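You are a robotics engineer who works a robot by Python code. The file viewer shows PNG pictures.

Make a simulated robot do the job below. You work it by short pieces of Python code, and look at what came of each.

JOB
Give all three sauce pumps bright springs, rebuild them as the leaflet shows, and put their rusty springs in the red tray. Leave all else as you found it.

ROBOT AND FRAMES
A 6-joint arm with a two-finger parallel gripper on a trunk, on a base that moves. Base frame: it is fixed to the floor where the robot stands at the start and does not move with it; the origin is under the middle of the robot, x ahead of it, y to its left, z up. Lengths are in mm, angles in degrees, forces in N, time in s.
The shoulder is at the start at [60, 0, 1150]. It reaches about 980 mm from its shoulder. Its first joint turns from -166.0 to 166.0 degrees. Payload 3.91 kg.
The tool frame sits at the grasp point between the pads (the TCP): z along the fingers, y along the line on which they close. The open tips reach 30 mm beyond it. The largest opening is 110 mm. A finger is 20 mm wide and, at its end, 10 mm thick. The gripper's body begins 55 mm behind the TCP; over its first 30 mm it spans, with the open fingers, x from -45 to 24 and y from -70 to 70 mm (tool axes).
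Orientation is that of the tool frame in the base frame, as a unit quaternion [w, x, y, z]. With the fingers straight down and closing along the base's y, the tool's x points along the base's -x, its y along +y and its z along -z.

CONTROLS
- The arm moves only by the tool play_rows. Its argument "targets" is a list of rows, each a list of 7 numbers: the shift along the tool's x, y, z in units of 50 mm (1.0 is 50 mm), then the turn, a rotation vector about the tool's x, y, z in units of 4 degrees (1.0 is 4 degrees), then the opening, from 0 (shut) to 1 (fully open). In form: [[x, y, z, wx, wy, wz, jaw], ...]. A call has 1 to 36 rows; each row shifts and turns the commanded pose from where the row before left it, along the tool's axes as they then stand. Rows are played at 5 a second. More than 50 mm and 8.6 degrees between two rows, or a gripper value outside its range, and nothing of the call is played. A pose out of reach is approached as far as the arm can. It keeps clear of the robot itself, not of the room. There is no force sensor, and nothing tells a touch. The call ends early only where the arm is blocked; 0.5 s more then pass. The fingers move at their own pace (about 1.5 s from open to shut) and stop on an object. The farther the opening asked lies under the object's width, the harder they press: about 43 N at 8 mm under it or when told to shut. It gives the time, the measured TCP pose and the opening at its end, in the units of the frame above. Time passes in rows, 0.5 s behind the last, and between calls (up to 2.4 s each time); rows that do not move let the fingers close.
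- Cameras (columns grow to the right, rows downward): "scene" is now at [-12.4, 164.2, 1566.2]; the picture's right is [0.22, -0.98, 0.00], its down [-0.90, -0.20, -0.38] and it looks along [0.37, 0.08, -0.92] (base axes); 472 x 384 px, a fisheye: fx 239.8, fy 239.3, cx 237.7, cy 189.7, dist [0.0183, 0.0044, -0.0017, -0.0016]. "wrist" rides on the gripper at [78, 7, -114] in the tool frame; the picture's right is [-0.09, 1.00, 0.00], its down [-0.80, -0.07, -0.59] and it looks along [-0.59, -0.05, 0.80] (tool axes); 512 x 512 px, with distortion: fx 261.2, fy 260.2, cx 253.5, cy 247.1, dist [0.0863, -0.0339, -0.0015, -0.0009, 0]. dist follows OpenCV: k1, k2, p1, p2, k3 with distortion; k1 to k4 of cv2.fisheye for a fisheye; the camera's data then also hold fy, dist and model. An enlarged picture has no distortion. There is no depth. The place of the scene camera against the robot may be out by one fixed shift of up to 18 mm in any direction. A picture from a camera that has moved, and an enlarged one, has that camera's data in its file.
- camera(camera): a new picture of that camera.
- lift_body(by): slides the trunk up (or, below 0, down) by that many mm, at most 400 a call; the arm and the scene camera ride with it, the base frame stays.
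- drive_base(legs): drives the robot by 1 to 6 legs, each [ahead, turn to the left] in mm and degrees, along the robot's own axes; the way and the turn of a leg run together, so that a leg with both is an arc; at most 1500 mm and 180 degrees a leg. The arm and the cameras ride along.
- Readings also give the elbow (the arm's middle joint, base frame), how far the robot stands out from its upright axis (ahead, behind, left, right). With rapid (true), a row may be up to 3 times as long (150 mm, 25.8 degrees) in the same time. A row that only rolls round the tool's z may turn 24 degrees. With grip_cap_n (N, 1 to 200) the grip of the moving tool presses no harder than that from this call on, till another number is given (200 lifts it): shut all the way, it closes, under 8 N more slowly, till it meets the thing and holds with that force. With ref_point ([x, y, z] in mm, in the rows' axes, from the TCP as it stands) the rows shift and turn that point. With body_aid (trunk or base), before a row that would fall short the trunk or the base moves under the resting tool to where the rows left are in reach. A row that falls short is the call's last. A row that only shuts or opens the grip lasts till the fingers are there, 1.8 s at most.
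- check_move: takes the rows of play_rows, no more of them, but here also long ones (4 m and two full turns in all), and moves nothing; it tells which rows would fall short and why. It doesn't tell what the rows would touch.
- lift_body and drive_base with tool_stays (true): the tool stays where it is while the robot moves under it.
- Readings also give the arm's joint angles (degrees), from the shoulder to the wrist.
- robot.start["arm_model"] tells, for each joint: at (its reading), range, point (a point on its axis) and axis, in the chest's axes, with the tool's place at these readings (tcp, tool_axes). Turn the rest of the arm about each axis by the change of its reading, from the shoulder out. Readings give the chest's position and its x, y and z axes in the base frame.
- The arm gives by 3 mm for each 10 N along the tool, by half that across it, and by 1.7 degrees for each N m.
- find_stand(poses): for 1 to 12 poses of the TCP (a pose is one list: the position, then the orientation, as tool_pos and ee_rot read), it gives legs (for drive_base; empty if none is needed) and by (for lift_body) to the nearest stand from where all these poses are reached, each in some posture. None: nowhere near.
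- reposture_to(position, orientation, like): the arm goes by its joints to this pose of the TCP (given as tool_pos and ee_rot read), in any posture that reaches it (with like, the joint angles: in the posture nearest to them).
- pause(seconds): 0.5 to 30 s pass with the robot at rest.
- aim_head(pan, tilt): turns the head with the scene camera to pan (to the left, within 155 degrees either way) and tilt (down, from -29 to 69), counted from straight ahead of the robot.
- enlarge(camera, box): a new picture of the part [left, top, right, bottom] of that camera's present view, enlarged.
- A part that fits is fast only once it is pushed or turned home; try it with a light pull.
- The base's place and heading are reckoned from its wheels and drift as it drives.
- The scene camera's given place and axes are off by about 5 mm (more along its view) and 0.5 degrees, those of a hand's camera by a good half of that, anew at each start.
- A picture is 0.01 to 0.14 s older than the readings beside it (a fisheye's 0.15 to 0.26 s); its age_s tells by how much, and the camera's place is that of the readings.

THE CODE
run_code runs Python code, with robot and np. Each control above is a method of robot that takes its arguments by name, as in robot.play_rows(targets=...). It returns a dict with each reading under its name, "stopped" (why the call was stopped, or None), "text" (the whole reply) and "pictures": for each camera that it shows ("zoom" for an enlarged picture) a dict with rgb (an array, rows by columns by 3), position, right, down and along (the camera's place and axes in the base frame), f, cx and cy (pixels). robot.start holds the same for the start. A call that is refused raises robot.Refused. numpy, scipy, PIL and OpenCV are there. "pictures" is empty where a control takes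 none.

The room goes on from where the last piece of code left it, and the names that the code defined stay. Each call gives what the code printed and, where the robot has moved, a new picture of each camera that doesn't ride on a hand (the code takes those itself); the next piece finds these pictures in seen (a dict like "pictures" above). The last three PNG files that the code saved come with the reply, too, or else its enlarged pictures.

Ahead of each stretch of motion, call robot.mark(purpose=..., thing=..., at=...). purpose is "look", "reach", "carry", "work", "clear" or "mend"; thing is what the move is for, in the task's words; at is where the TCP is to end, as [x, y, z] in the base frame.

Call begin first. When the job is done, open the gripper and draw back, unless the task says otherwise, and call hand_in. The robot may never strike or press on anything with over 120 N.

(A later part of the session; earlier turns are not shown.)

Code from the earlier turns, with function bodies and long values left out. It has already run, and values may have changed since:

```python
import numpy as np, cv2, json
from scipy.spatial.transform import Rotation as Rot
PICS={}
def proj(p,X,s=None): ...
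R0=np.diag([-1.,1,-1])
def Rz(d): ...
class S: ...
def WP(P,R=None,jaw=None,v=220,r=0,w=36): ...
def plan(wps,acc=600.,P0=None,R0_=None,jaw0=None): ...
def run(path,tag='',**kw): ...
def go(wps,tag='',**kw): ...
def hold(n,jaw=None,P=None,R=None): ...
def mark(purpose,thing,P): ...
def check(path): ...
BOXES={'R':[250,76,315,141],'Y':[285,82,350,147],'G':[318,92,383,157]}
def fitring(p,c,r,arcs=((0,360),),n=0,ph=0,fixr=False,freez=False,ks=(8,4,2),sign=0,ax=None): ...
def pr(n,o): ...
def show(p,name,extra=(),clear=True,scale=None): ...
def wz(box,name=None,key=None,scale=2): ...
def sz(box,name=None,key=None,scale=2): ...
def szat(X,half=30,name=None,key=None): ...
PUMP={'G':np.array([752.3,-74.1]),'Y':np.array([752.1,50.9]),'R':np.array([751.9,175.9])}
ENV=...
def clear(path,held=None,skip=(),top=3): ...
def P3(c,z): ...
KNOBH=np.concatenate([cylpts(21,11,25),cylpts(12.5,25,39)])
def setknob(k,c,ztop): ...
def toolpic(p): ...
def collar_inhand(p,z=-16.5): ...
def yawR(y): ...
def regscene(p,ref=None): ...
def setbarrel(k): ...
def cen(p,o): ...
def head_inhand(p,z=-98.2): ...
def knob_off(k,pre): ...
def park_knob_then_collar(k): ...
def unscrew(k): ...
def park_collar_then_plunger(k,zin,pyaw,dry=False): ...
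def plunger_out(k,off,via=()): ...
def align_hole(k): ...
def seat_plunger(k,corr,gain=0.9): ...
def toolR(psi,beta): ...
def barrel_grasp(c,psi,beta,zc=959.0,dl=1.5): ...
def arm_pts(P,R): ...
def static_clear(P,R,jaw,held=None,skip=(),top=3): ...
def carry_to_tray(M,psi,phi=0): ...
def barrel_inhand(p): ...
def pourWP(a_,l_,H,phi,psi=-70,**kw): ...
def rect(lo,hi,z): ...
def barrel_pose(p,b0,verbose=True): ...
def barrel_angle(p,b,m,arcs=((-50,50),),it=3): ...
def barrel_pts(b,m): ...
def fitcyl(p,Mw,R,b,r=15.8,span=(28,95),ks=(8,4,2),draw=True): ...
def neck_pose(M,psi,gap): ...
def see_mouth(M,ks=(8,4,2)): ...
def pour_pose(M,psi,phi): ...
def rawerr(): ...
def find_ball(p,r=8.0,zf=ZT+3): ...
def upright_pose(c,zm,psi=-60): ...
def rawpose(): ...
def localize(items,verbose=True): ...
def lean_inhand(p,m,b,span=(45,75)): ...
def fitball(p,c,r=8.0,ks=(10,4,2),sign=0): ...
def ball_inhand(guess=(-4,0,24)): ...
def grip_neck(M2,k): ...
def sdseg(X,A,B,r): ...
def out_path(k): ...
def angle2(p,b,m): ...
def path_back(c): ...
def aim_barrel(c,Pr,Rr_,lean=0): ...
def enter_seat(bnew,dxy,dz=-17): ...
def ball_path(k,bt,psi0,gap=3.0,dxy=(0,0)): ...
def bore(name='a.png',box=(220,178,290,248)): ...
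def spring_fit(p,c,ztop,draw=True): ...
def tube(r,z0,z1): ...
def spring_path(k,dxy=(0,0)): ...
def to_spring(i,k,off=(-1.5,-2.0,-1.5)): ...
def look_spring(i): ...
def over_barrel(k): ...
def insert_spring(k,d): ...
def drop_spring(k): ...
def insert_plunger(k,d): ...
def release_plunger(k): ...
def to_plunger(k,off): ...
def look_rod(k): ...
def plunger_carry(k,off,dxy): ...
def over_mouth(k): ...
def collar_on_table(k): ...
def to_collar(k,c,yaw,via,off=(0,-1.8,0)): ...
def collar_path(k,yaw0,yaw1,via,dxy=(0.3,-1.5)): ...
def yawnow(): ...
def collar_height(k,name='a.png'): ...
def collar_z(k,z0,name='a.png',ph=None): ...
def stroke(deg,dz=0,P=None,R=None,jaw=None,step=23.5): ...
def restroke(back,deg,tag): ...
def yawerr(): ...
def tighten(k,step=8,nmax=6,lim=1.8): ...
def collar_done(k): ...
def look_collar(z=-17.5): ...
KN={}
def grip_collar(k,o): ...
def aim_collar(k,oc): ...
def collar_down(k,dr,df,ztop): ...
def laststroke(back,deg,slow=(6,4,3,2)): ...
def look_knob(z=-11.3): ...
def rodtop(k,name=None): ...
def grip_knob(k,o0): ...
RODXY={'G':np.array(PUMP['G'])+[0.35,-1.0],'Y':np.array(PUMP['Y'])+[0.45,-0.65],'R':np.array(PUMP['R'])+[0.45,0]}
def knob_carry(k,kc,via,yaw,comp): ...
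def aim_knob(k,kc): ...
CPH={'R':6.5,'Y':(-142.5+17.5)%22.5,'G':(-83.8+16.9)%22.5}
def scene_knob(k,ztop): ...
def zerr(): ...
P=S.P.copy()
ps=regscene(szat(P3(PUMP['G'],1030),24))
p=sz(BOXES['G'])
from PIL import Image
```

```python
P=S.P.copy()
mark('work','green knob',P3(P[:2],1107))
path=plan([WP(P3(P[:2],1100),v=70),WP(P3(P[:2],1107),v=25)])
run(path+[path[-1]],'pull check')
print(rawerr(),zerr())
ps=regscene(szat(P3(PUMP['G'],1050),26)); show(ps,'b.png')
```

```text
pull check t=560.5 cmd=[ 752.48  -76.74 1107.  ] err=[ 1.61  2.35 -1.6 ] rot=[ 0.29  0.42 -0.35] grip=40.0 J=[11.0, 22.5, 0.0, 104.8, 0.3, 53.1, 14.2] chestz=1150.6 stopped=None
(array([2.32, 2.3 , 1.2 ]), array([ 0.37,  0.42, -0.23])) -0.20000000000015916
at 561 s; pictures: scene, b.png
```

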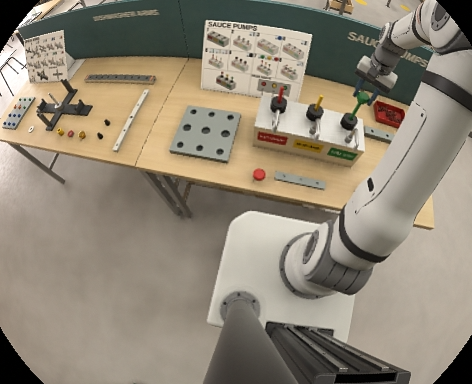

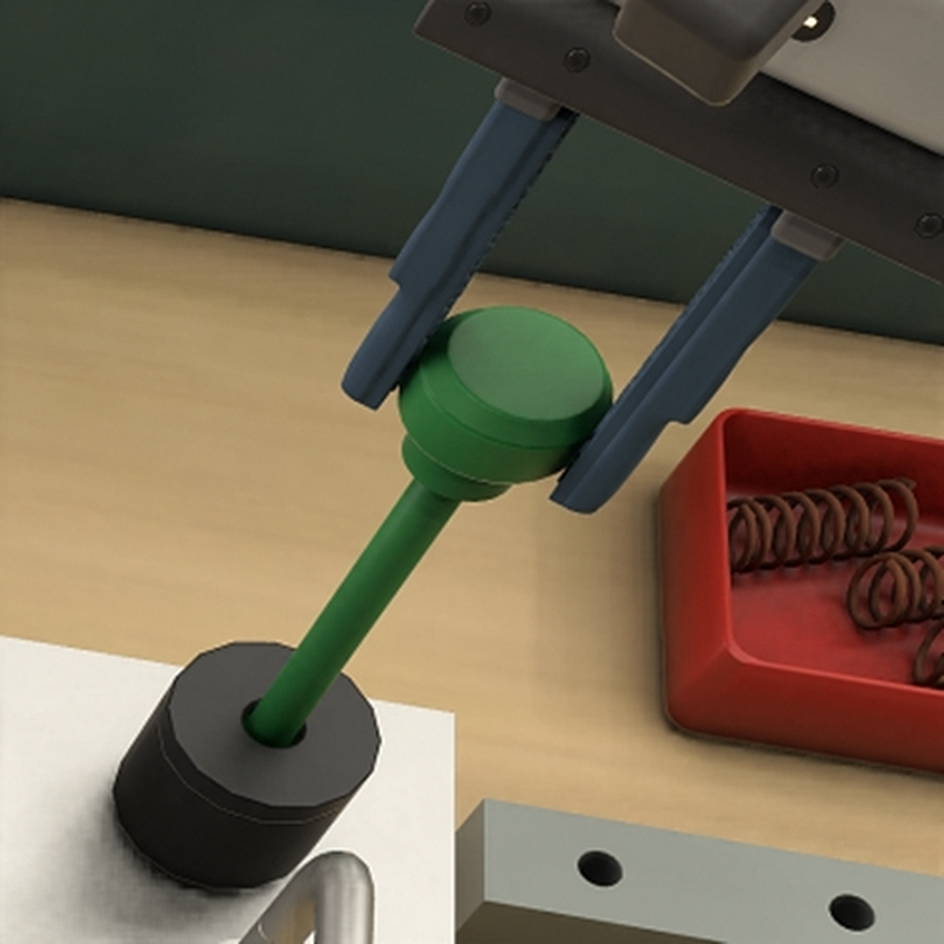

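```python
for i,e in enumerate(S.log[:32]):
    print(i,e[0],e[1].round(1),(e[3]-e[1]).round(1),e[5])
print(len(S.log))
o0,o=look_knob()
```

```text
0 preKnobG [ 750.  -78. 1120.] [ 3.   0.1 -2.1] 76.0
1 gripKnobG [ 752.3  -74.1 1072. ] [ 1.   1.2 -0.9] 40.2
2 pull [ 752.3  -74.1 1092. ] [-0.4 -0.1 -0.7] 40.2
3 pull [ 752.3  -74.1 1122. ] [-0.7 -0.1 -0. ] 40.2
4 parkKnobG [ 640.  -240.   859.7] [ 1.  -0.   0.3] 40.2
5 release [ 640.  -240.   859.7] [ 0.  -1.3  1.4] 72.4
6 gripColG [752.3 -74.1 995.5] [ 0.4  1.1 -1.4] 51.9
7 pull [ 752.3  -74.1 1007.5] [  0.5   1.1 -13.1] 51.9
8 turn [752.3 -74.1 996.5] [-0.2 -0.3 -0.7] 51.8
9 lightpull [ 752.3  -74.1 1000.5] [-0.1 -0.3 -4.7] 51.8
10 turn45 [ 752.3  -74.1 1000.5] [-0.1 -0.4 -4.6] 51.8
11 turn60 [ 752.3  -74.1 1000.5] [ 0.  -0.5 -4.5] 51.8
12 turn75 [ 752.3  -74.1 1000.5] [ 0.  -0.6 -4.4] 51.8
13 turn90 [ 752.3  -74.1 1000.5] [ 0.1 -0.6 -4.3] 51.8
14 turn105 [ 752.3  -74.1 1000.5] [ 0.2 -0.6 -4.2] 51.8
15 turn120 [ 752.3  -74.1 1000.5] [ 2.1 -0.9 -4. ] 51.8
16 turn165 [ 752.3  -74.1 1000.5] [ 2.3 -0.6 -3.7] 51.8
17 regrip [752.3 -74.1 996.8] [ 0.2 -0.  -0.4] 53.1
18 t [ 752.3  -74.1 1001. ] [ 0.6 -0.4 -4.2] 53.1
19 t [ 752.3  -74.1 1001. ] [ 1.1 -0.6 -4.5] 53.1
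20 t [ 752.3  -74.1 1001. ] [ 1.5 -0.3 -4.2] 53.1
21 t [ 752.3  -74.1 1001. ] [ 1.   1.1 -1.9] 53.1
22 lift [ 752.3  -74.1 1009. ] [ 1.   1.1 -9.8] 53.1
23 t [ 752.3  -74.1 1005. ] [ 0.6  1.3 -5.5] 53.1
24 t [ 752.3  -74.1 1005. ] [ 1.6  0.9 -6.8] 53.1
25 t [ 752.3  -74.1 1005. ] [ 1.3  0.5 -6.5] 52.7
26 regrip [752.3 -74.1 998.9] [-0.9  0.3 -0.8] 51.6
27 t [ 752.3  -74.1 1005.4] [ 1.9 -0.8 -5.8] 51.8
28 t [ 752.3  -74.1 1005.4] [ 2.3 -0.3 -5.5] 51.8
29 t [ 752.3  -74.1 1005.4] [ 2.4  1.  -4.8] 51.8
30 t [ 752.3  -74.1 1005.4] [ 1.8  1.4 -5. ] 51.8
31 t [ 752.3  -74.1 1005.4] [ 0.5  0.5 -4.6] 51.8
224
rim [  0.79  -0.06 -15.7 ] r=20.50 ph=0.0 med=0.37 ok=0.96
knob top [-0.    0.28 -9.3 ] r=16.50 ph=0.0 med=0.59 ok=0.72
at 561 s; pictures: a.png
```

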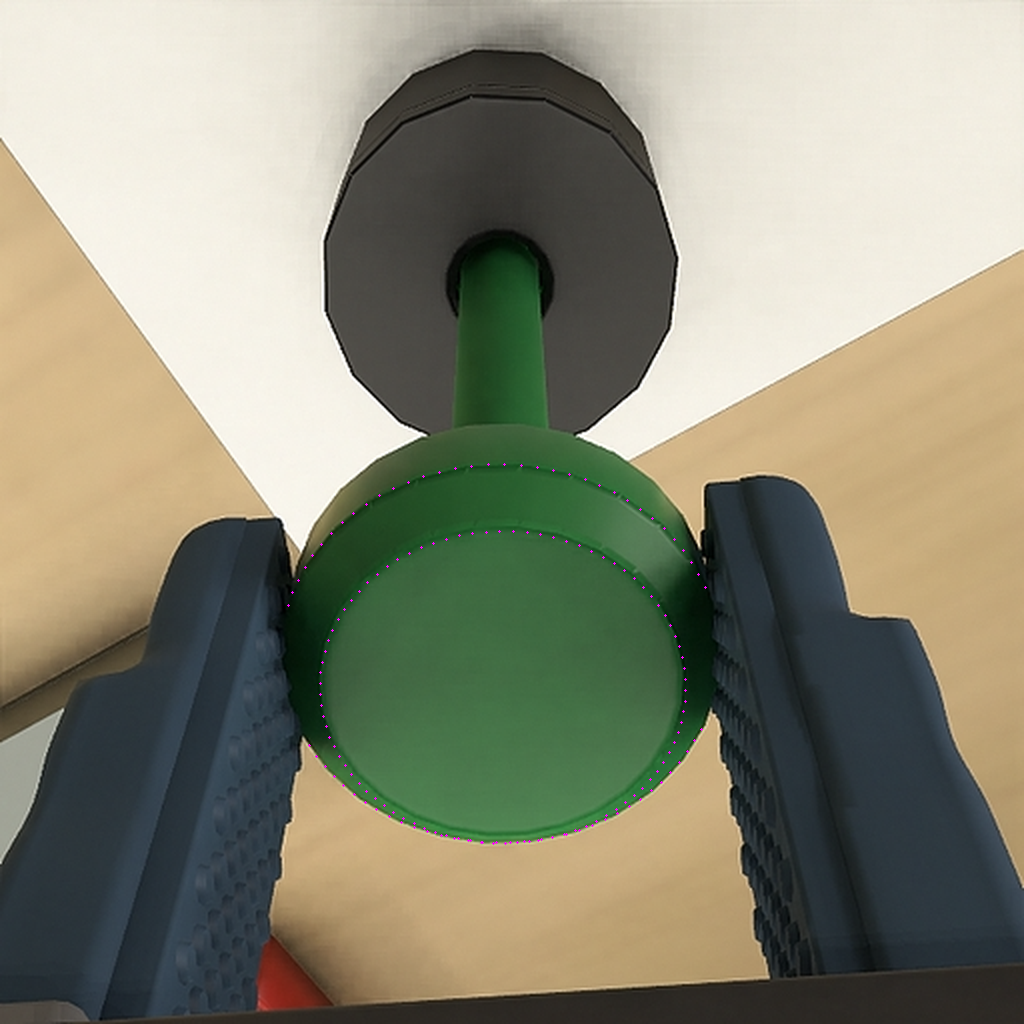

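```python
P=S.P.copy()
mark('work','green knob',P3(P[:2],1072.5))
path=plan([WP(P3(P[:2],1080),v=70),WP(P3(P[:2],1072.5),v=25)])
run(path+[path[-1]],'lower')
print(rawerr(),zerr())
for i,e in enumerate(S.log[-16:]):
    print(i,e[0],e[1].round(1),'yaw %.0f'%np.degrees(Rot.from_matrix(e[2]@R0.T).as_rotvec()[2]),(e[3]-e[1]).round(1),e[5],e[6])
print(list(ENV.keys()))
p=regscene(sz(BOXES['G'])); print(p['reg'])
A=PICS['refG']['rgb']; B=p['rgb']
Image.fromarray(np.hstack([A[70:250,190:370],B[70:250,190:370]])).resize((1440,720),Image.LANCZOS).save('a.png')
```

```text
lower t=561.6 cmd=[ 752.48  -76.74 1072.5 ] err=[0.27 2.54 0.9 ] rot=[ 0.26  0.2  -0.24] grip=40.0 J=[11.0, 25.1, 0.0, 106.7, 0.3, 48.5, 14.3] chestz=1150.0 stopped=None
(array([2.07, 3.17, 2.  ]), array([ 0.17,  0.19, -0.26])) 1.4499999999999318
0 collar over G [ 753.1  -76.1 1073.5] yaw 58 [ 0.5  4.5 -0.8] 51.8 [10.9, 25.1, 0.0, 106.8, 0.0, 48.4, -68.6]
1 collar down [ 752.2  -76.8 1002. ] yaw 58 [1.4 2.6 2.3] 51.8 [10.9, 31.5, 0.0, 109.3, -0.2, 39.3, -68.5]
2 screw 1 [ 752.2  -76.8 1001.5] yaw -167 [-0.2  3.2  1.1] 51.8 [10.9, 31.5, 0.0, 109.6, 0.0, 38.8, 156.0]
3 screw 2 [752.2 -76.8 999.3] yaw -167 [ 2.   3.1 -0.7] 53.1 [10.9, 32.0, 0.0, 109.6, -0.1, 38.3, 156.4]
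4 screw 3 [752.2 -76.8 997.1] yaw -167 [ 0.6  3.  -2.1] 51.7 [10.9, 32.3, 0.0, 109.7, -0.1, 38.2, 156.4]
5 screw 4 [752.2 -76.8 995.6] yaw -84 [ 1.5  3.9 -1.7] 52.5 [11.1, 32.3, 0.0, 109.8, 0.6, 37.9, 71.9]
6 release [752.2 -76.8 995.6] yaw -84 [ 0.9  2.4 -0.4] 68.0 [11.1, 32.3, 0.0, 109.6, 0.5, 38.3, 72.6]
7 at knob G [ 638.7 -243.3  859.5] yaw -25 [ 0.7  3.2 -2.7] 60.4 [34.7, 45.6, 0.0, 116.5, 0.9, 18.2, -10.1]
8 at knob G [ 564.8 -280.   860.5] yaw -25 [ 0.8  4.7 -1.4] 60.4 [44.2, 43.4, 0.0, 122.9, 1.0, 14.1, -19.7]
9 grip knob [ 563.1 -281.   860.5] yaw -25 [-0.2  3.5 -1. ] 40.0 [44.6, 43.3, 0.0, 123.1, 1.1, 13.9, -20.2]
10 knob over G [ 751.9  -77.4 1086.4] yaw -25 [ 0.3  2.1 -1.2] 40.0 [11.1, 23.9, 0.0, 106.2, 0.2, 50.0, 14.2]
11 pause [ 751.9  -77.4 1086.4] yaw -25 [ 0.   2.1 -1. ] 40.0 [11.1, 23.9, 0.0, 106.2, 0.2, 50.1, 14.2]
12 push 1 [ 752.5  -76.7 1073. ] yaw -25 [1.4 2.  0.8] 40.0 [11.1, 24.9, 0.0, 106.8, 0.3, 48.5, 14.1]
13 press [ 752.5  -76.7 1066. ] yaw -25 [-0.8  3.   7.6] 40.0 [11.1, 25.1, 0.0, 106.8, 0.5, 48.3, 13.9]
14 pull check [ 752.5  -76.7 1107. ] yaw -25 [ 1.6  2.3 -1.6] 40.0 [11.0, 22.5, 0.0, 104.8, 0.3, 53.1, 14.2]
15 lower [ 752.5  -76.7 1072.5] yaw -25 [0.3 2.5 0.9] 40.0 [11.0, 25.1, 0.0, 106.7, 0.3, 48.5, 14.3]
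['table', 'box', 'block', 'plate', 'strip', 'wall', 'leaflet', 'tray', 'spoutG', 'spoutY', 'spoutR', 'knobR', 'knobY', 'barrelR', 'barrelY', 'barrelG', 'rodG', 'rodY', 'rodR', 'collarR', 'collarY', 'collarG']
(array([0.35, 1.05]), 11)
at 562 s; pictures: scene, a.png
```

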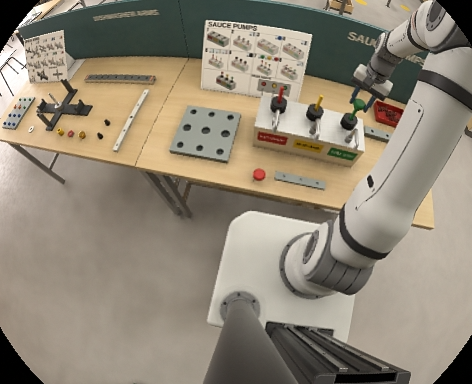

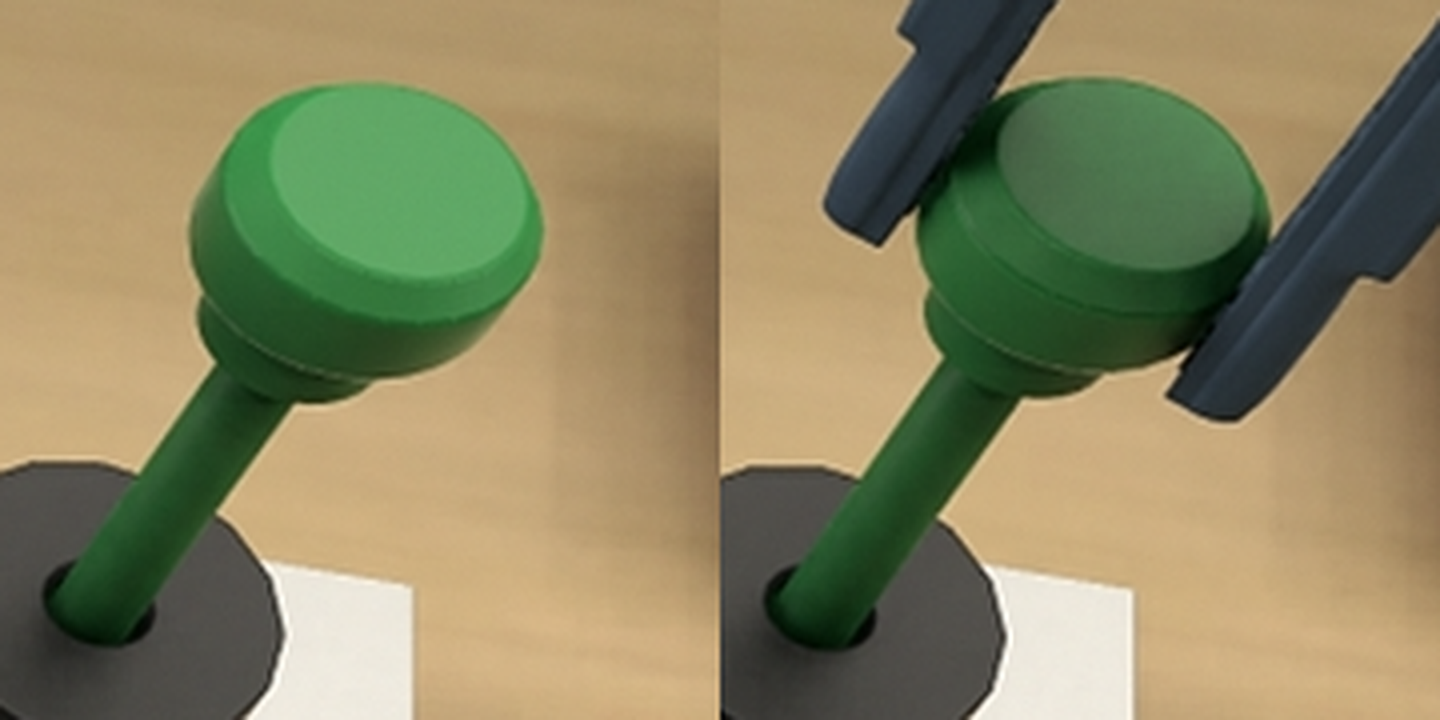

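```python
P=S.P.copy(); ENV.pop('rodG',None)
tgt=P3(KN['Y']+[-0.3,-3.5],893)
path=hold(2,jaw=62)
sv=(S.P,S.R,S.jaw); S.jaw=62
p2=plan([WP(P+[0,0,48],v=170,r=18),WP([670,-185,1115],r=70,v=260),WP(tgt+[0,0,90],r=60,v=260),WP(tgt,v=150)])
S.jaw=sv[2]
setknob('G',PUMP['G'],1061.2)
clear(p2[1:],top=6); check(path+p2)
for P_,R_,j in p2: print(P_.round(0),j)
```

```text
rows 11 clear: [(('fing', 'knobG'), np.float64(5.6), 0), (('fing', 'knobY'), np.float64(16.6), 10), (('fing', 'table'), np.float64(42.3), 10), (('body', 'box'), np.float64(48.8), 10), (('body', 'spoutG'), np.float64(53.7), 9), (('fing', 'box'), np.float64(61.1), 6)]
14 every row is in reach
[ 752.  -77. 1092.] 62
[ 748.  -83. 1118.] 62
[ 721. -118. 1118.] 62
[ 692. -153. 1114.] 62
[ 662. -176. 1098.] 62
[ 632. -186. 1069.] 62
[ 601. -187. 1033.] 62
[ 576. -188.  995.] 62
[ 565. -188.  966.] 62
[ 561. -189.  937.] 62
[ 560. -189.  908.] 62
[ 560. -189.  893.] 62
at 562 s; pictures: scene
```

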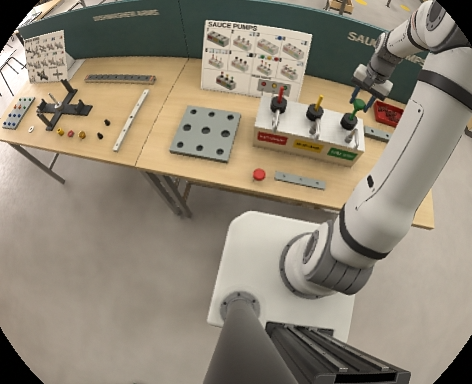

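```python
mark('clear','green knob',P+[0,0,20])
run(hold(1,jaw=62),'release')
mark('reach','yellow knob',P3(tgt[:2],860.5))
run(p2,'over knob Y'); print(rawerr())
p=wz([140,60,370,290]); q=toolpic(p)
zt=847.9-(S.P[2]+zerr())
o0=fitring(q,[0,0,zt-4.4],20.5,arcs=((-70,70),(110,250)),fixr=True,ks=(30,12,4)); pr('rim',o0); print(zt); show(q,'a.png')
p=regscene(sz(BOXES['G'])); print(p['reg'])
A=PICS['refG']['rgb']; B=p['rgb']
Image.fromarray(np.hstack([A[70:250,190:370],B[70:250,190:370]])).resize((1440,720),Image.LANCZOS).save('b.png')
```

```text
release t=562.5 cmd=[ 752.48  -76.74 1072.5 ] err=[ 1.38  1.91 -0.7 ] rot=[ 0.26  0.2  -0.24] grip=62.1 J=[11.0, 25.2, 0.0, 106.8, 0.3, 48.2, 14.2] chestz=1149.2 stopped=None
over knob Y t=565.2 cmd=[ 560.04 -188.54  893.  ] err=[-0.87  3.57 -1.4 ] rot=[ 0.26  0.2  -0.24] grip=62.1 J=[34.5, 35.5, 0.0, 134.3, 0.6, 10.5, -9.6] chestz=1149.2 stopped=None
(array([ 0.31,  3.08, -0.  ]), array([ 0.27,  0.14, -0.32]))
rim [  2.86   0.51 -48.8 ] r=20.50 ph=0.0 med=0.28 ok=0.99
-44.39999999999998
(array([0.35, 1.05]), 11)
at 565 s; pictures: scene, a.png, b.png
```

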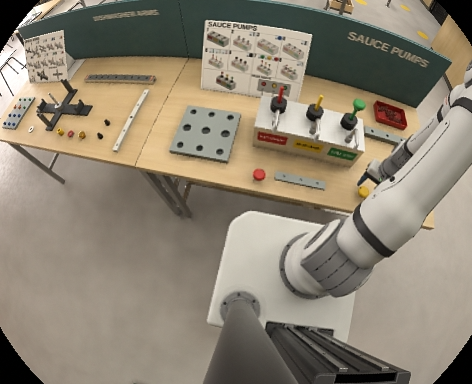

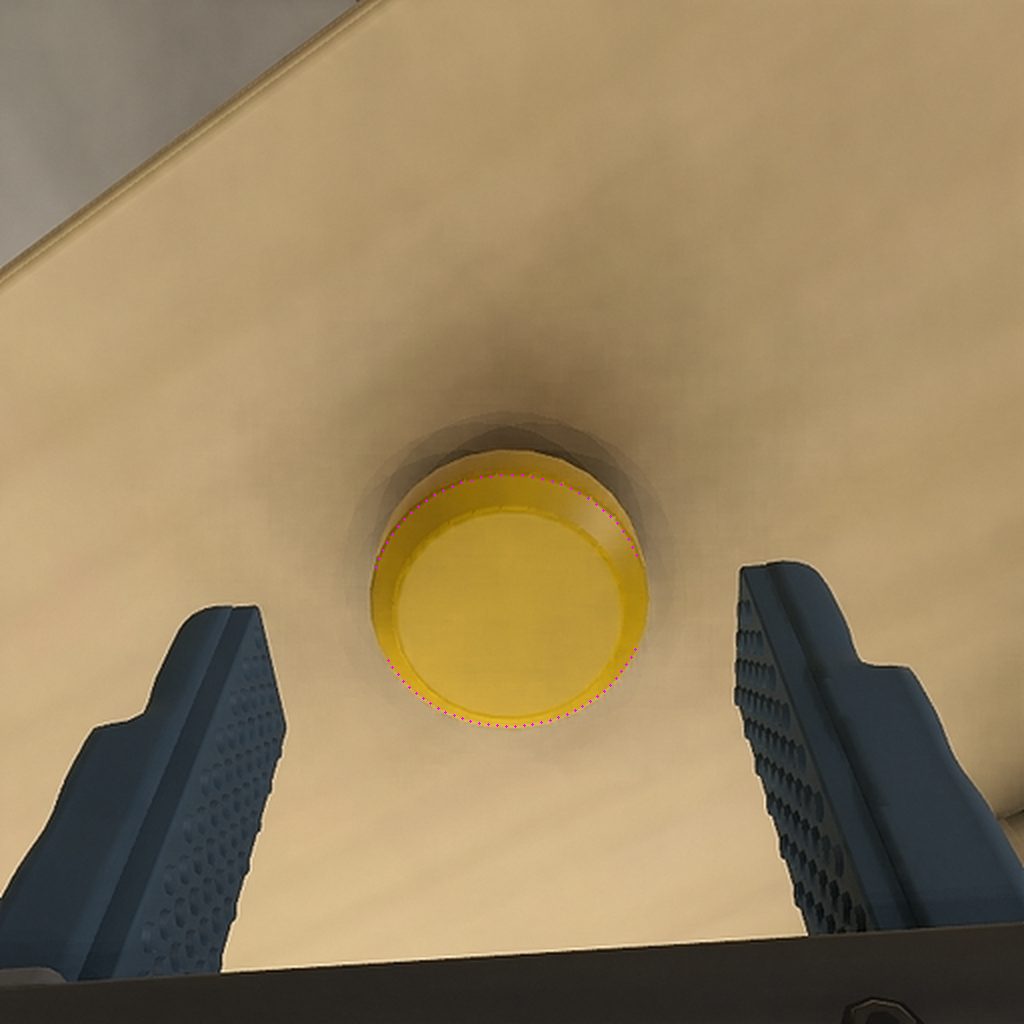

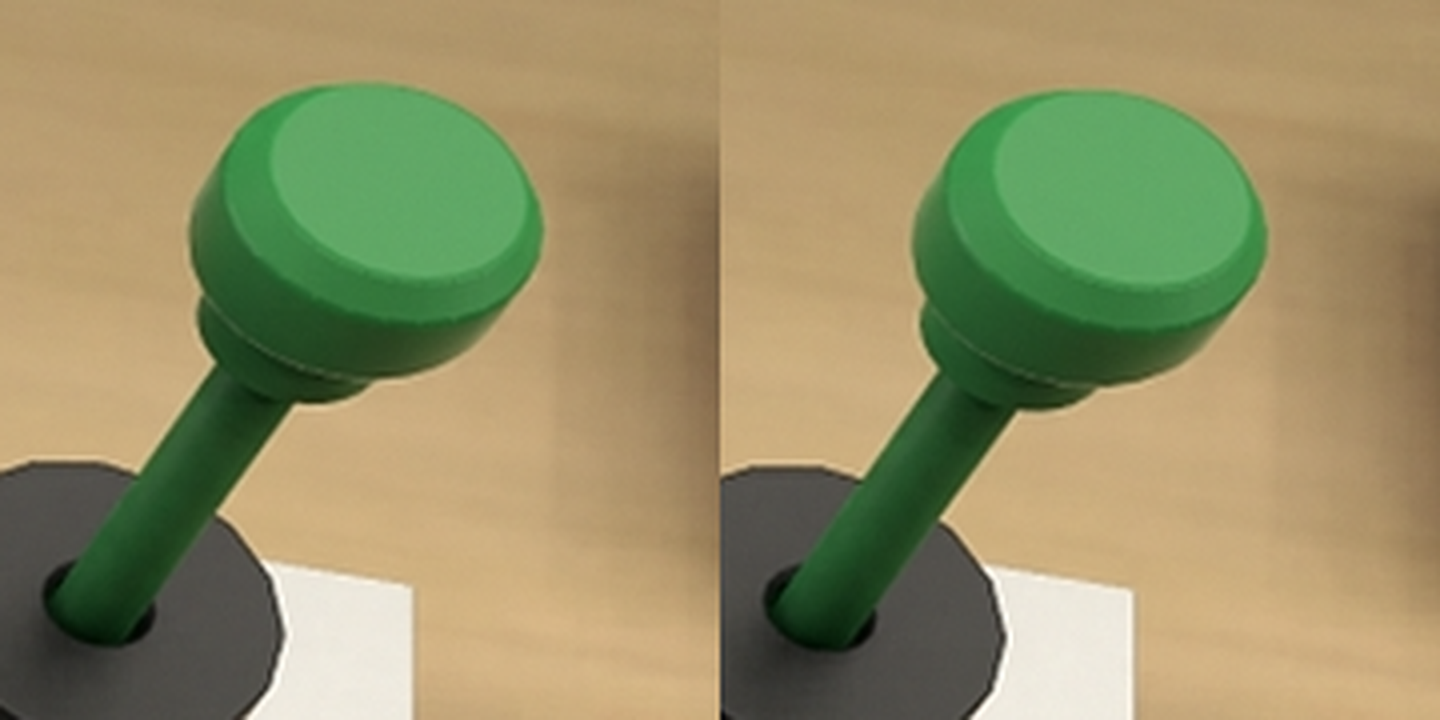

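```python
P1=S.P+S.R@R0.T@np.array([2.3,0.5,0]); P1[2]=860.5
mark('reach','yellow knob',P1)
go([WP(P1,jaw=56,v=90)],'at knob Y'); print(rawerr())
o0,o=look_knob()
```

```text
at knob Y t=566.4 cmd=[ 562.33 -189.06  860.5 ] err=[1.25 5.61 1.2 ] rot=[ 0.26  0.2  -0.24] grip=56.3 J=[34.2, 40.6, 0.0, 133.0, 0.9, 6.7, -9.6] chestz=1149.2 stopped=None
(array([1.68, 4.09, 2.5 ]), array([ 0.18,  0.18, -0.32]))
rim [ -1.88  -0.55 -15.7 ] r=20.50 ph=0.0 med=0.87 ok=0.74
knob top [ -1.6   -0.77 -11.54] r=16.50 ph=0.0 med=0.24 ok=0.76
at 566 s; pictures: scene, a.png
```

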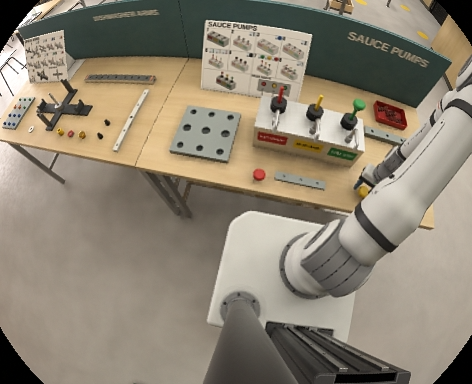

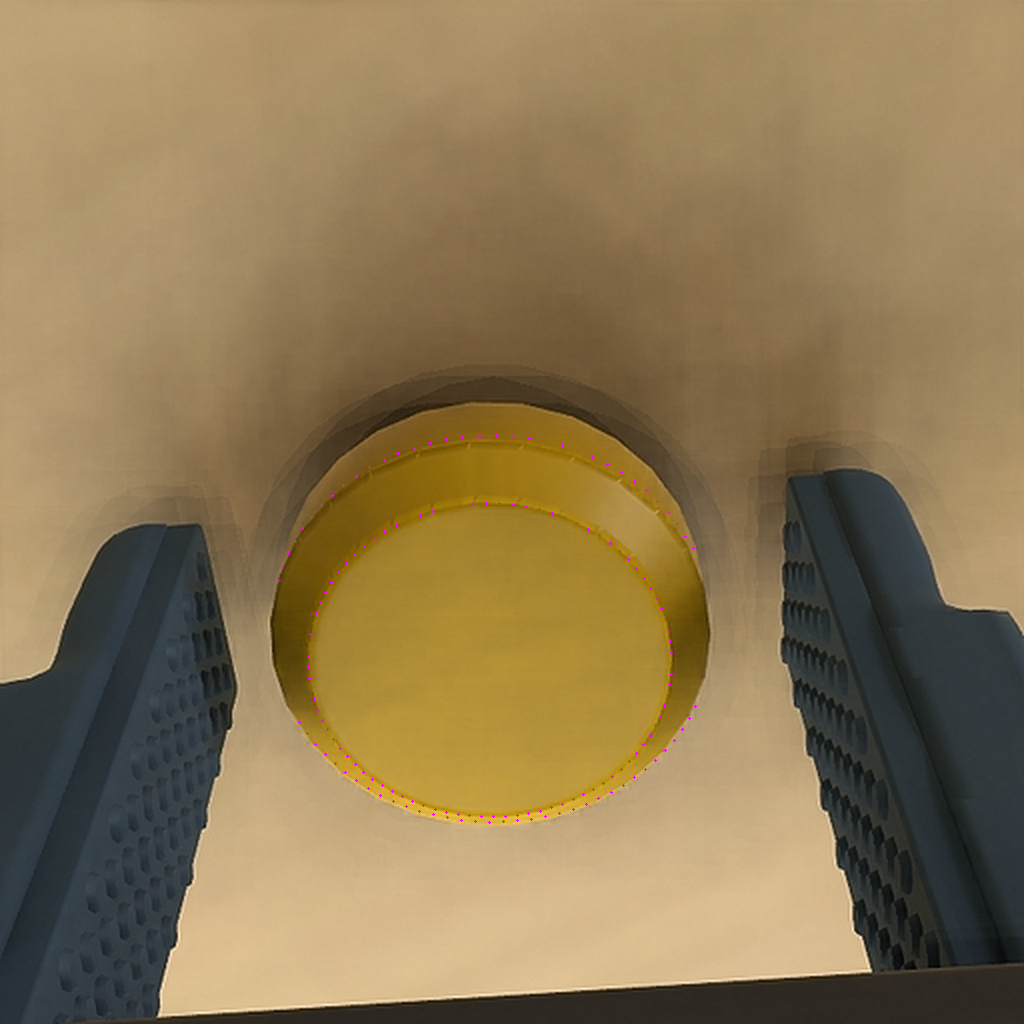

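```python
o0,o=look_knob(-14.2)
P1=S.P+S.R@R0.T@np.array([o0['c'][0]+0.3,o0['c'][1],0])*0.9+[0,0,-2.2]
print(P1)
mark('reach','yellow knob',P1)
run([(P1,S.R,S.jaw-6),(P1,S.R,0)],'grip knob'); print(rawerr())
assert 37<S.last['grip_width']<43
ENV.pop('knobY'); o0,o=look_knob()
```

```text
rim [ -0.05  -1.3  -18.6 ] r=20.50 ph=0.0 med=1.13 ok=1.00
knob top [ -1.6   -0.77 -11.54] r=16.50 ph=0.0 med=0.26 ok=0.74
[ 562.04 -190.22  858.3 ]
grip knob t=567.8 cmd=[ 562.04 -190.22  858.3 ] err=[-0.88  4.15 -0.6 ] rot=[ 0.39  0.29 -0.24] grip=40.6 J=[34.4, 41.1, 0.0, 132.8, 0.8, 6.5, -9.7] chestz=1149.2 stopped=None
(array([0.07, 3.83, 0.9 ]), array([ 0.27,  0.32, -0.24]))
rim [ -3.25   0.31 -15.7 ] r=20.50 ph=0.0 med=0.88 ok=0.72
knob top [ -0.61   0.09 -11.73] r=16.50 ph=0.0 med=0.59 ok=0.52
at 568 s; pictures: scene, a.png
```

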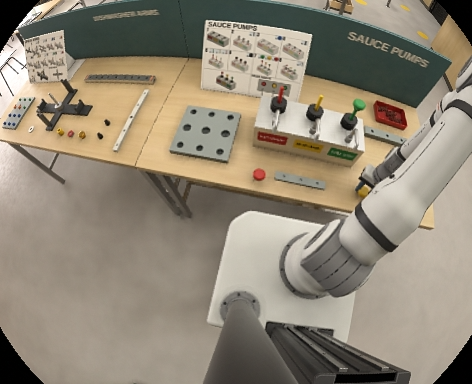

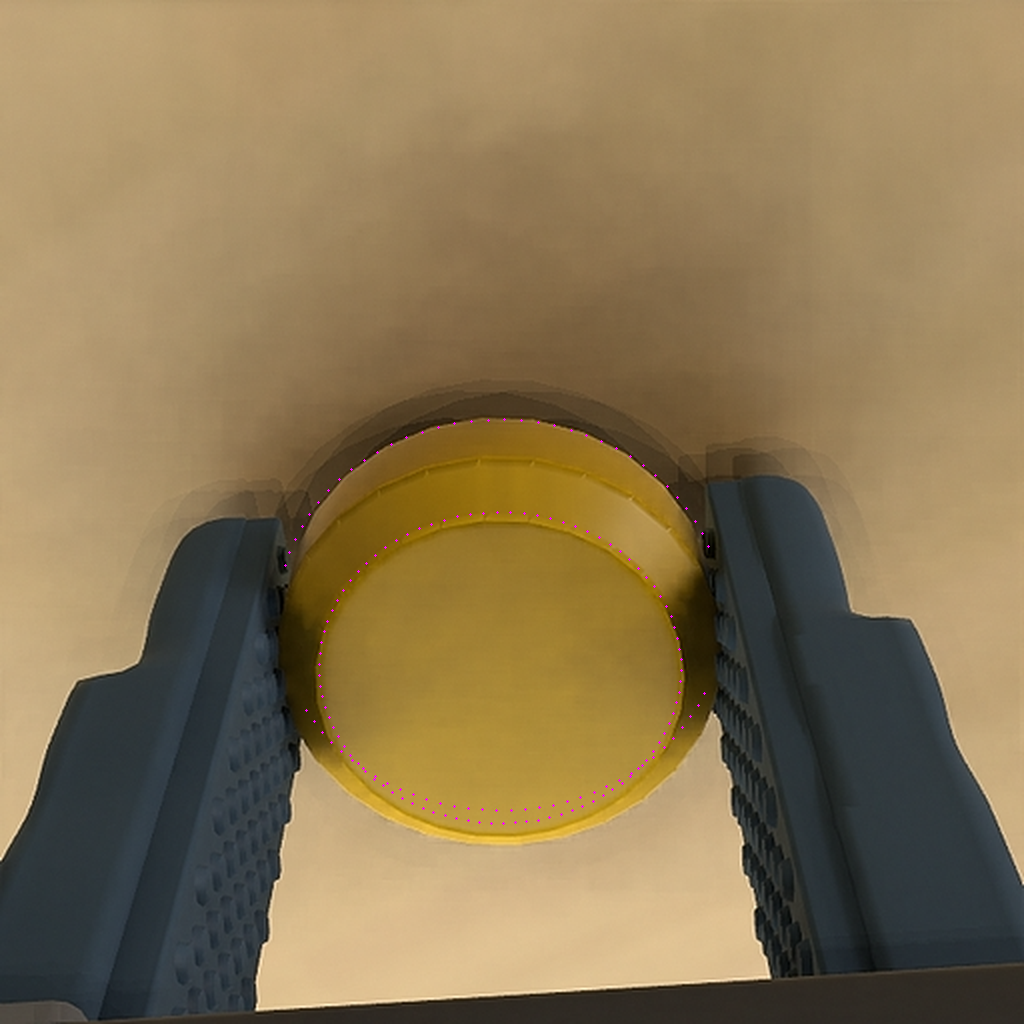

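```python
p=wz([170,110,340,280]); q=toolpic(p)
for z in (-9.5,-10.5,-11.3):
    q['draw']=[]
    o0=fitring(q,[0,0,z-4.4],20.5,arcs=((-70,70),(110,250)),fixr=True,ks=(7,4,2)); pr('rim',o0)
q['draw']=[]
o0=fitring(q,[0,0,-14.9],20.5,arcs=((-85,85),(110,250)),fixr=True,freez=True,ks=(7,4,2)); pr('rim freez',o0)
show(q,'a.png')
```

```text
rim [ -0.41  -0.27 -13.9 ] r=20.50 ph=0.0 med=0.41 ok=0.91
rim [  0.02  -0.34 -14.9 ] r=20.50 ph=0.0 med=0.67 ok=0.80
rim [  0.33  -0.48 -15.7 ] r=20.50 ph=0.0 med=0.47 ok=0.66
rim freez [ -0.46  -0.12 -13.92] r=20.50 ph=0.0 med=0.53 ok=0.88
at 568 s; pictures: a.png
```

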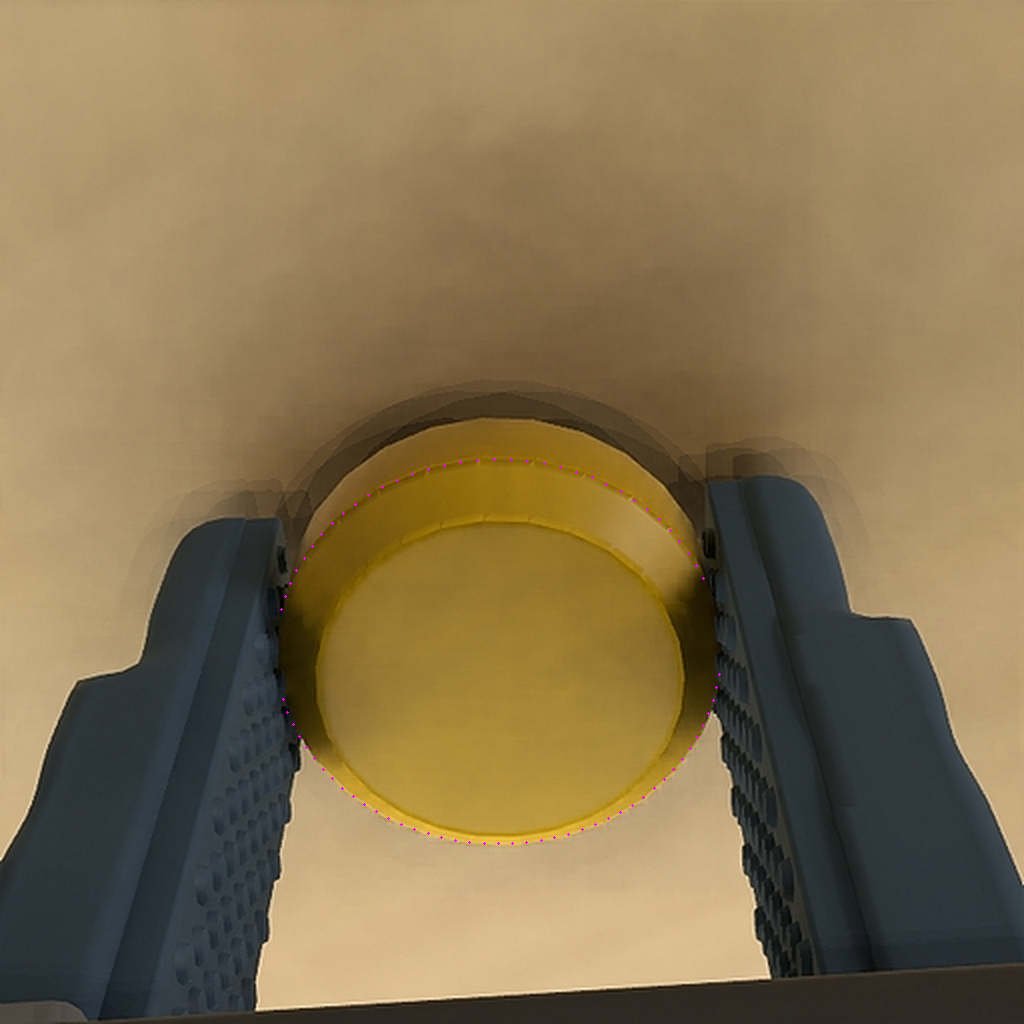

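```python
KC=[-0.3,-0.1,-9.9]
def knob_path(k,kc,vias,yaw,comp):
    c=RODXY[k]-(Rz(yaw)@np.r_[kc[:2],0])[:2]+comp; zh=1043.5+4+27.2-kc[2]
    path=plan([WP(S.P+[0,0,110],v=200,r=70)]+[WP(v_,yawR(yaw),r=70,v=240) for v_ in vias]+[WP(P3(c,zh+22),r=14,v=240),WP(P3(c,zh+4),v=60),WP(P3(c,zh),v=25)])
    for P,R,j in path: print(P.round(0),static_clear(P,R,40,held=KNOBH,top=1)[0])
    check(path); return path
path=knob_path('Y',KC,[[590,-160,1100]],-25,np.array([-0.2,-2.3]))
```

```text
[ 562. -190.  877.] [(17.7, 'held', 'table')]
[ 562. -190.  915.] [(54.1, 'body', 'box')]
[ 564. -188.  953.] [(54.5, 'body', 'spoutG')]
[ 569. -183.  995.] [(60.4, 'body', 'spoutG')]
[ 577. -174. 1039.] [(68.3, 'fing', 'spoutG')]
[ 591. -158. 1075.] [(58.5, 'fing', 'spoutG')]
[ 611. -133. 1096.] [(49.5, 'fing', 'spoutG')]
[ 637. -100. 1102.] [(40.5, 'held', 'spoutG')]
[ 666.  -63. 1103.] [(39.2, 'held', 'spoutG')]
[ 695.  -26. 1104.] [(37.6, 'held', 'knobG')]
[ 724.   11. 1105.] [(34.2, 'fing', 'rodY')]
[ 746.   39. 1106.] [(23.6, 'held', 'rodY')]
[ 752.   47. 1100.] [(17.6, 'held', 'rodY')]
[ 753.   48. 1090.] [(7.5, 'held', 'rodY')]
[ 753.   48. 1085.] [(2.1, 'held', 'rodY')]
15 every row is in reach
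at 568 s; pictures: scene
```

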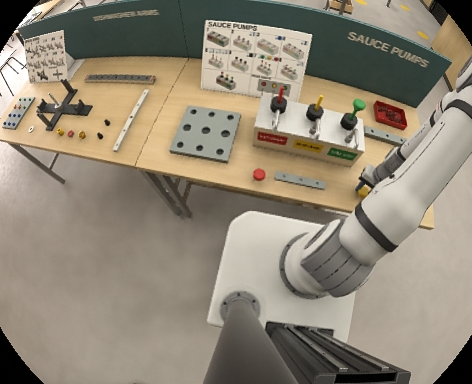

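```python
mark('carry','yellow knob',P3(PUMP['Y'],1071))
run(path+[path[-1]]*2,'knob over Y'); print(rawerr())
d=aim_knob('Y',KC)
scene_knob('Y',S.P[2]+zerr()+KC[2])
```

```text
knob over Y t=571.3 cmd=[ 752.66   47.91 1084.6 ] err=[ 2.67  1.99 -0.8 ] rot=[ 0.27  0.31 -0.24] grip=40.6 J=[-3.2, 23.4, 0.0, 107.4, 0.4, 49.4, 28.3] chestz=1149.2 stopped=None
(array([2.29, 1.76, 0.3 ]), array([ 0.23,  0.24, -0.37]))
collar [751.49  47.96 979.3 ] r=26.81 ph=10.8 med=0.41 ok=0.95
rod - knob [-0.41 -0.64]
None
knob rim [ 753.17   49.6  1070.05] r=20.50 ph=0.0 med=0.35 ok=1.00
knob top [ 751.74   49.36 1074.45] r=16.50 ph=0.0 med=0.21 ok=0.89
rod across view at top -0.69, lean -0.17, r 5.96 | knob across view -1.02 -1.59 along 1.34 0.01 n [0.23 0.97 0.  ]
at 571 s; pictures: scene, a.png, b.png
```

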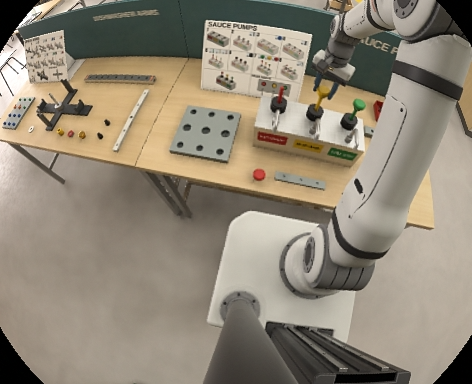

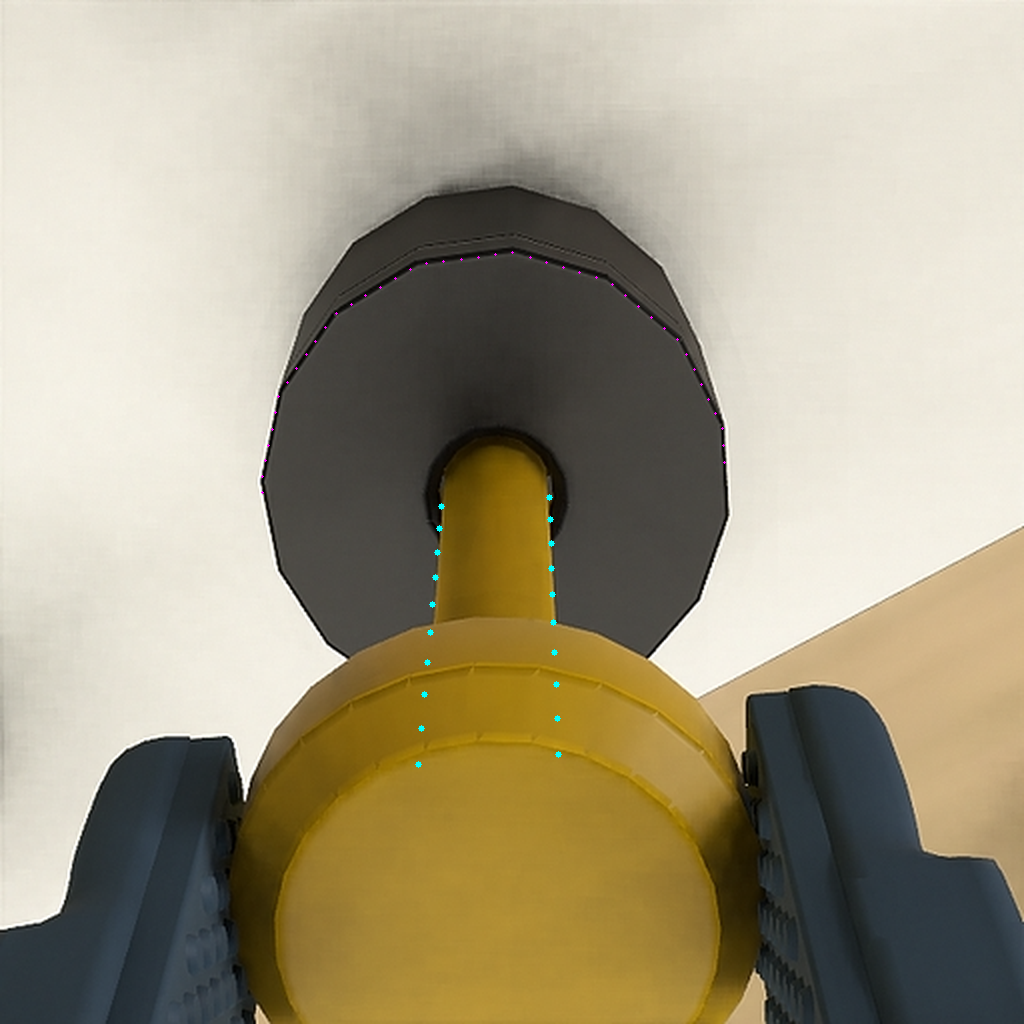

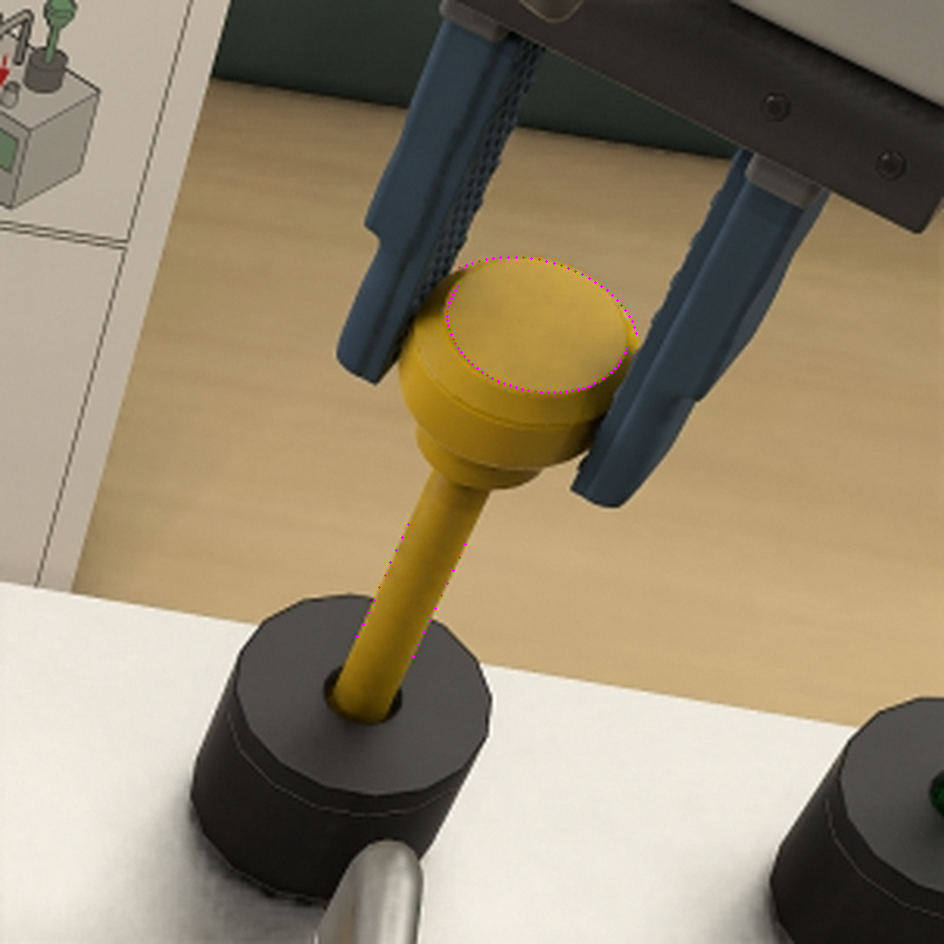

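```python
c=S.P[:2]+[-0.4,0.1]
mark('work','yellow knob',P3(c,1064))
go([WP(P3(c,1081),v=20),WP(P3(c,1070),v=20)],'push 1'); print(rawerr(),zerr())
ps=regscene(szat(P3(PUMP['Y'],1030),24)); show(ps,'b.png')
```

```text
push 1 t=572.5 cmd=[ 752.26   48.01 1070.  ] err=[1.17 2.39 2.5 ] rot=[ 0.49  0.16 -0.24] grip=40.6 J=[-3.2, 24.3, 0.0, 108.3, 0.6, 47.6, 28.2] chestz=1149.4 stopped=None
(array([0.47, 1.61, 3.4 ]), array([ 0.42,  0.23, -0.31])) 2.949999999999818
at 572 s; pictures: scene, b.png
```

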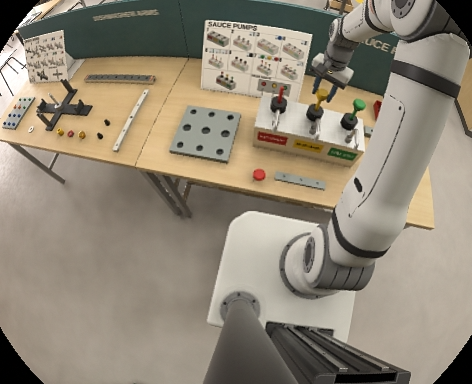

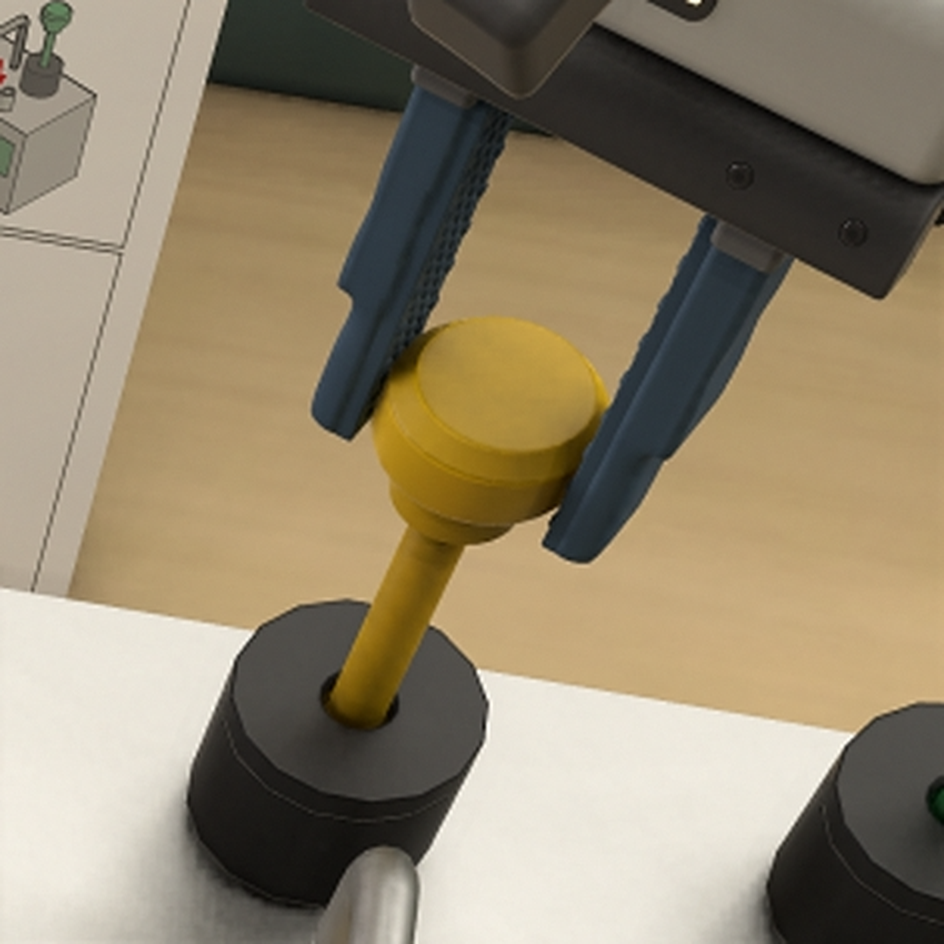

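```python
def cmpknob(k,name):
    p=regscene(sz(BOXES[k])); A=PICS['ref'+k]; u,v=proj(A,P3(PUMP[k],1035),1)[0].round().astype(int)
    dx,dy=p['reg'][0]; B=cv2.warpAffine(p['rgb'],np.float32([[1,0,-dx],[0,1,-dy]]),(472,472),flags=cv2.INTER_CUBIC)
    v0=max(v-100,0); u0=max(u-90,0)
    Image.fromarray(np.hstack([A['rgb'][v0:v0+180,u0:u0+180],B[v0:v0+180,u0:u0+180]])).resize((1440,720),Image.LANCZOS).save(name); print(p['reg'])
c=S.P[:2].copy()
mark('work','yellow knob',P3(c,1064))
run([(P3(c,1067),S.R,0),(P3(c,1064.5),S.R,0),(P3(c,1064),S.R,0)],'press'); print(rawerr(),zerr())
cmpknob('Y','a.png')
mark('work','yellow knob',P3(c,1105))
path=plan([WP(P3(c,1098),v=70),WP(P3(c,1105),v=25)])
run(path,'pull check'); print(rawerr(),zerr())
ps=regscene(szat(P3(PUMP['Y'],1050),26)); show(ps,'b.png')
```

```text
press t=573.2 cmd=[ 752.26   48.01 1064.  ] err=[1.2 2.2 8.4] rot=[ 0.36  0.07 -0.35] grip=40.6 J=[-3.1, 24.4, 0.0, 108.3, 0.6, 47.6, 28.1] chestz=1149.6 stopped=None
(array([0.42, 1.3 , 9.3 ]), array([ 0.48,  0.19, -0.32])) 8.849999999999909
(array([-0.45,  1.1 ]), 6)
pull check t=574.3 cmd=[ 752.26   48.01 1105.  ] err=[ 2.44  2.7  -0.7 ] rot=[ 0.27  0.31 -0.35] grip=40.6 J=[-3.2, 21.6, 0.0, 106.6, 0.4, 52.1, 28.4] chestz=1148.9 stopped=None
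(array([1.7, 1.5, 0.1]), array([ 0.29,  0.3 , -0.36])) -0.3000000000001819
at 574 s; pictures: scene, a.png, b.png
```

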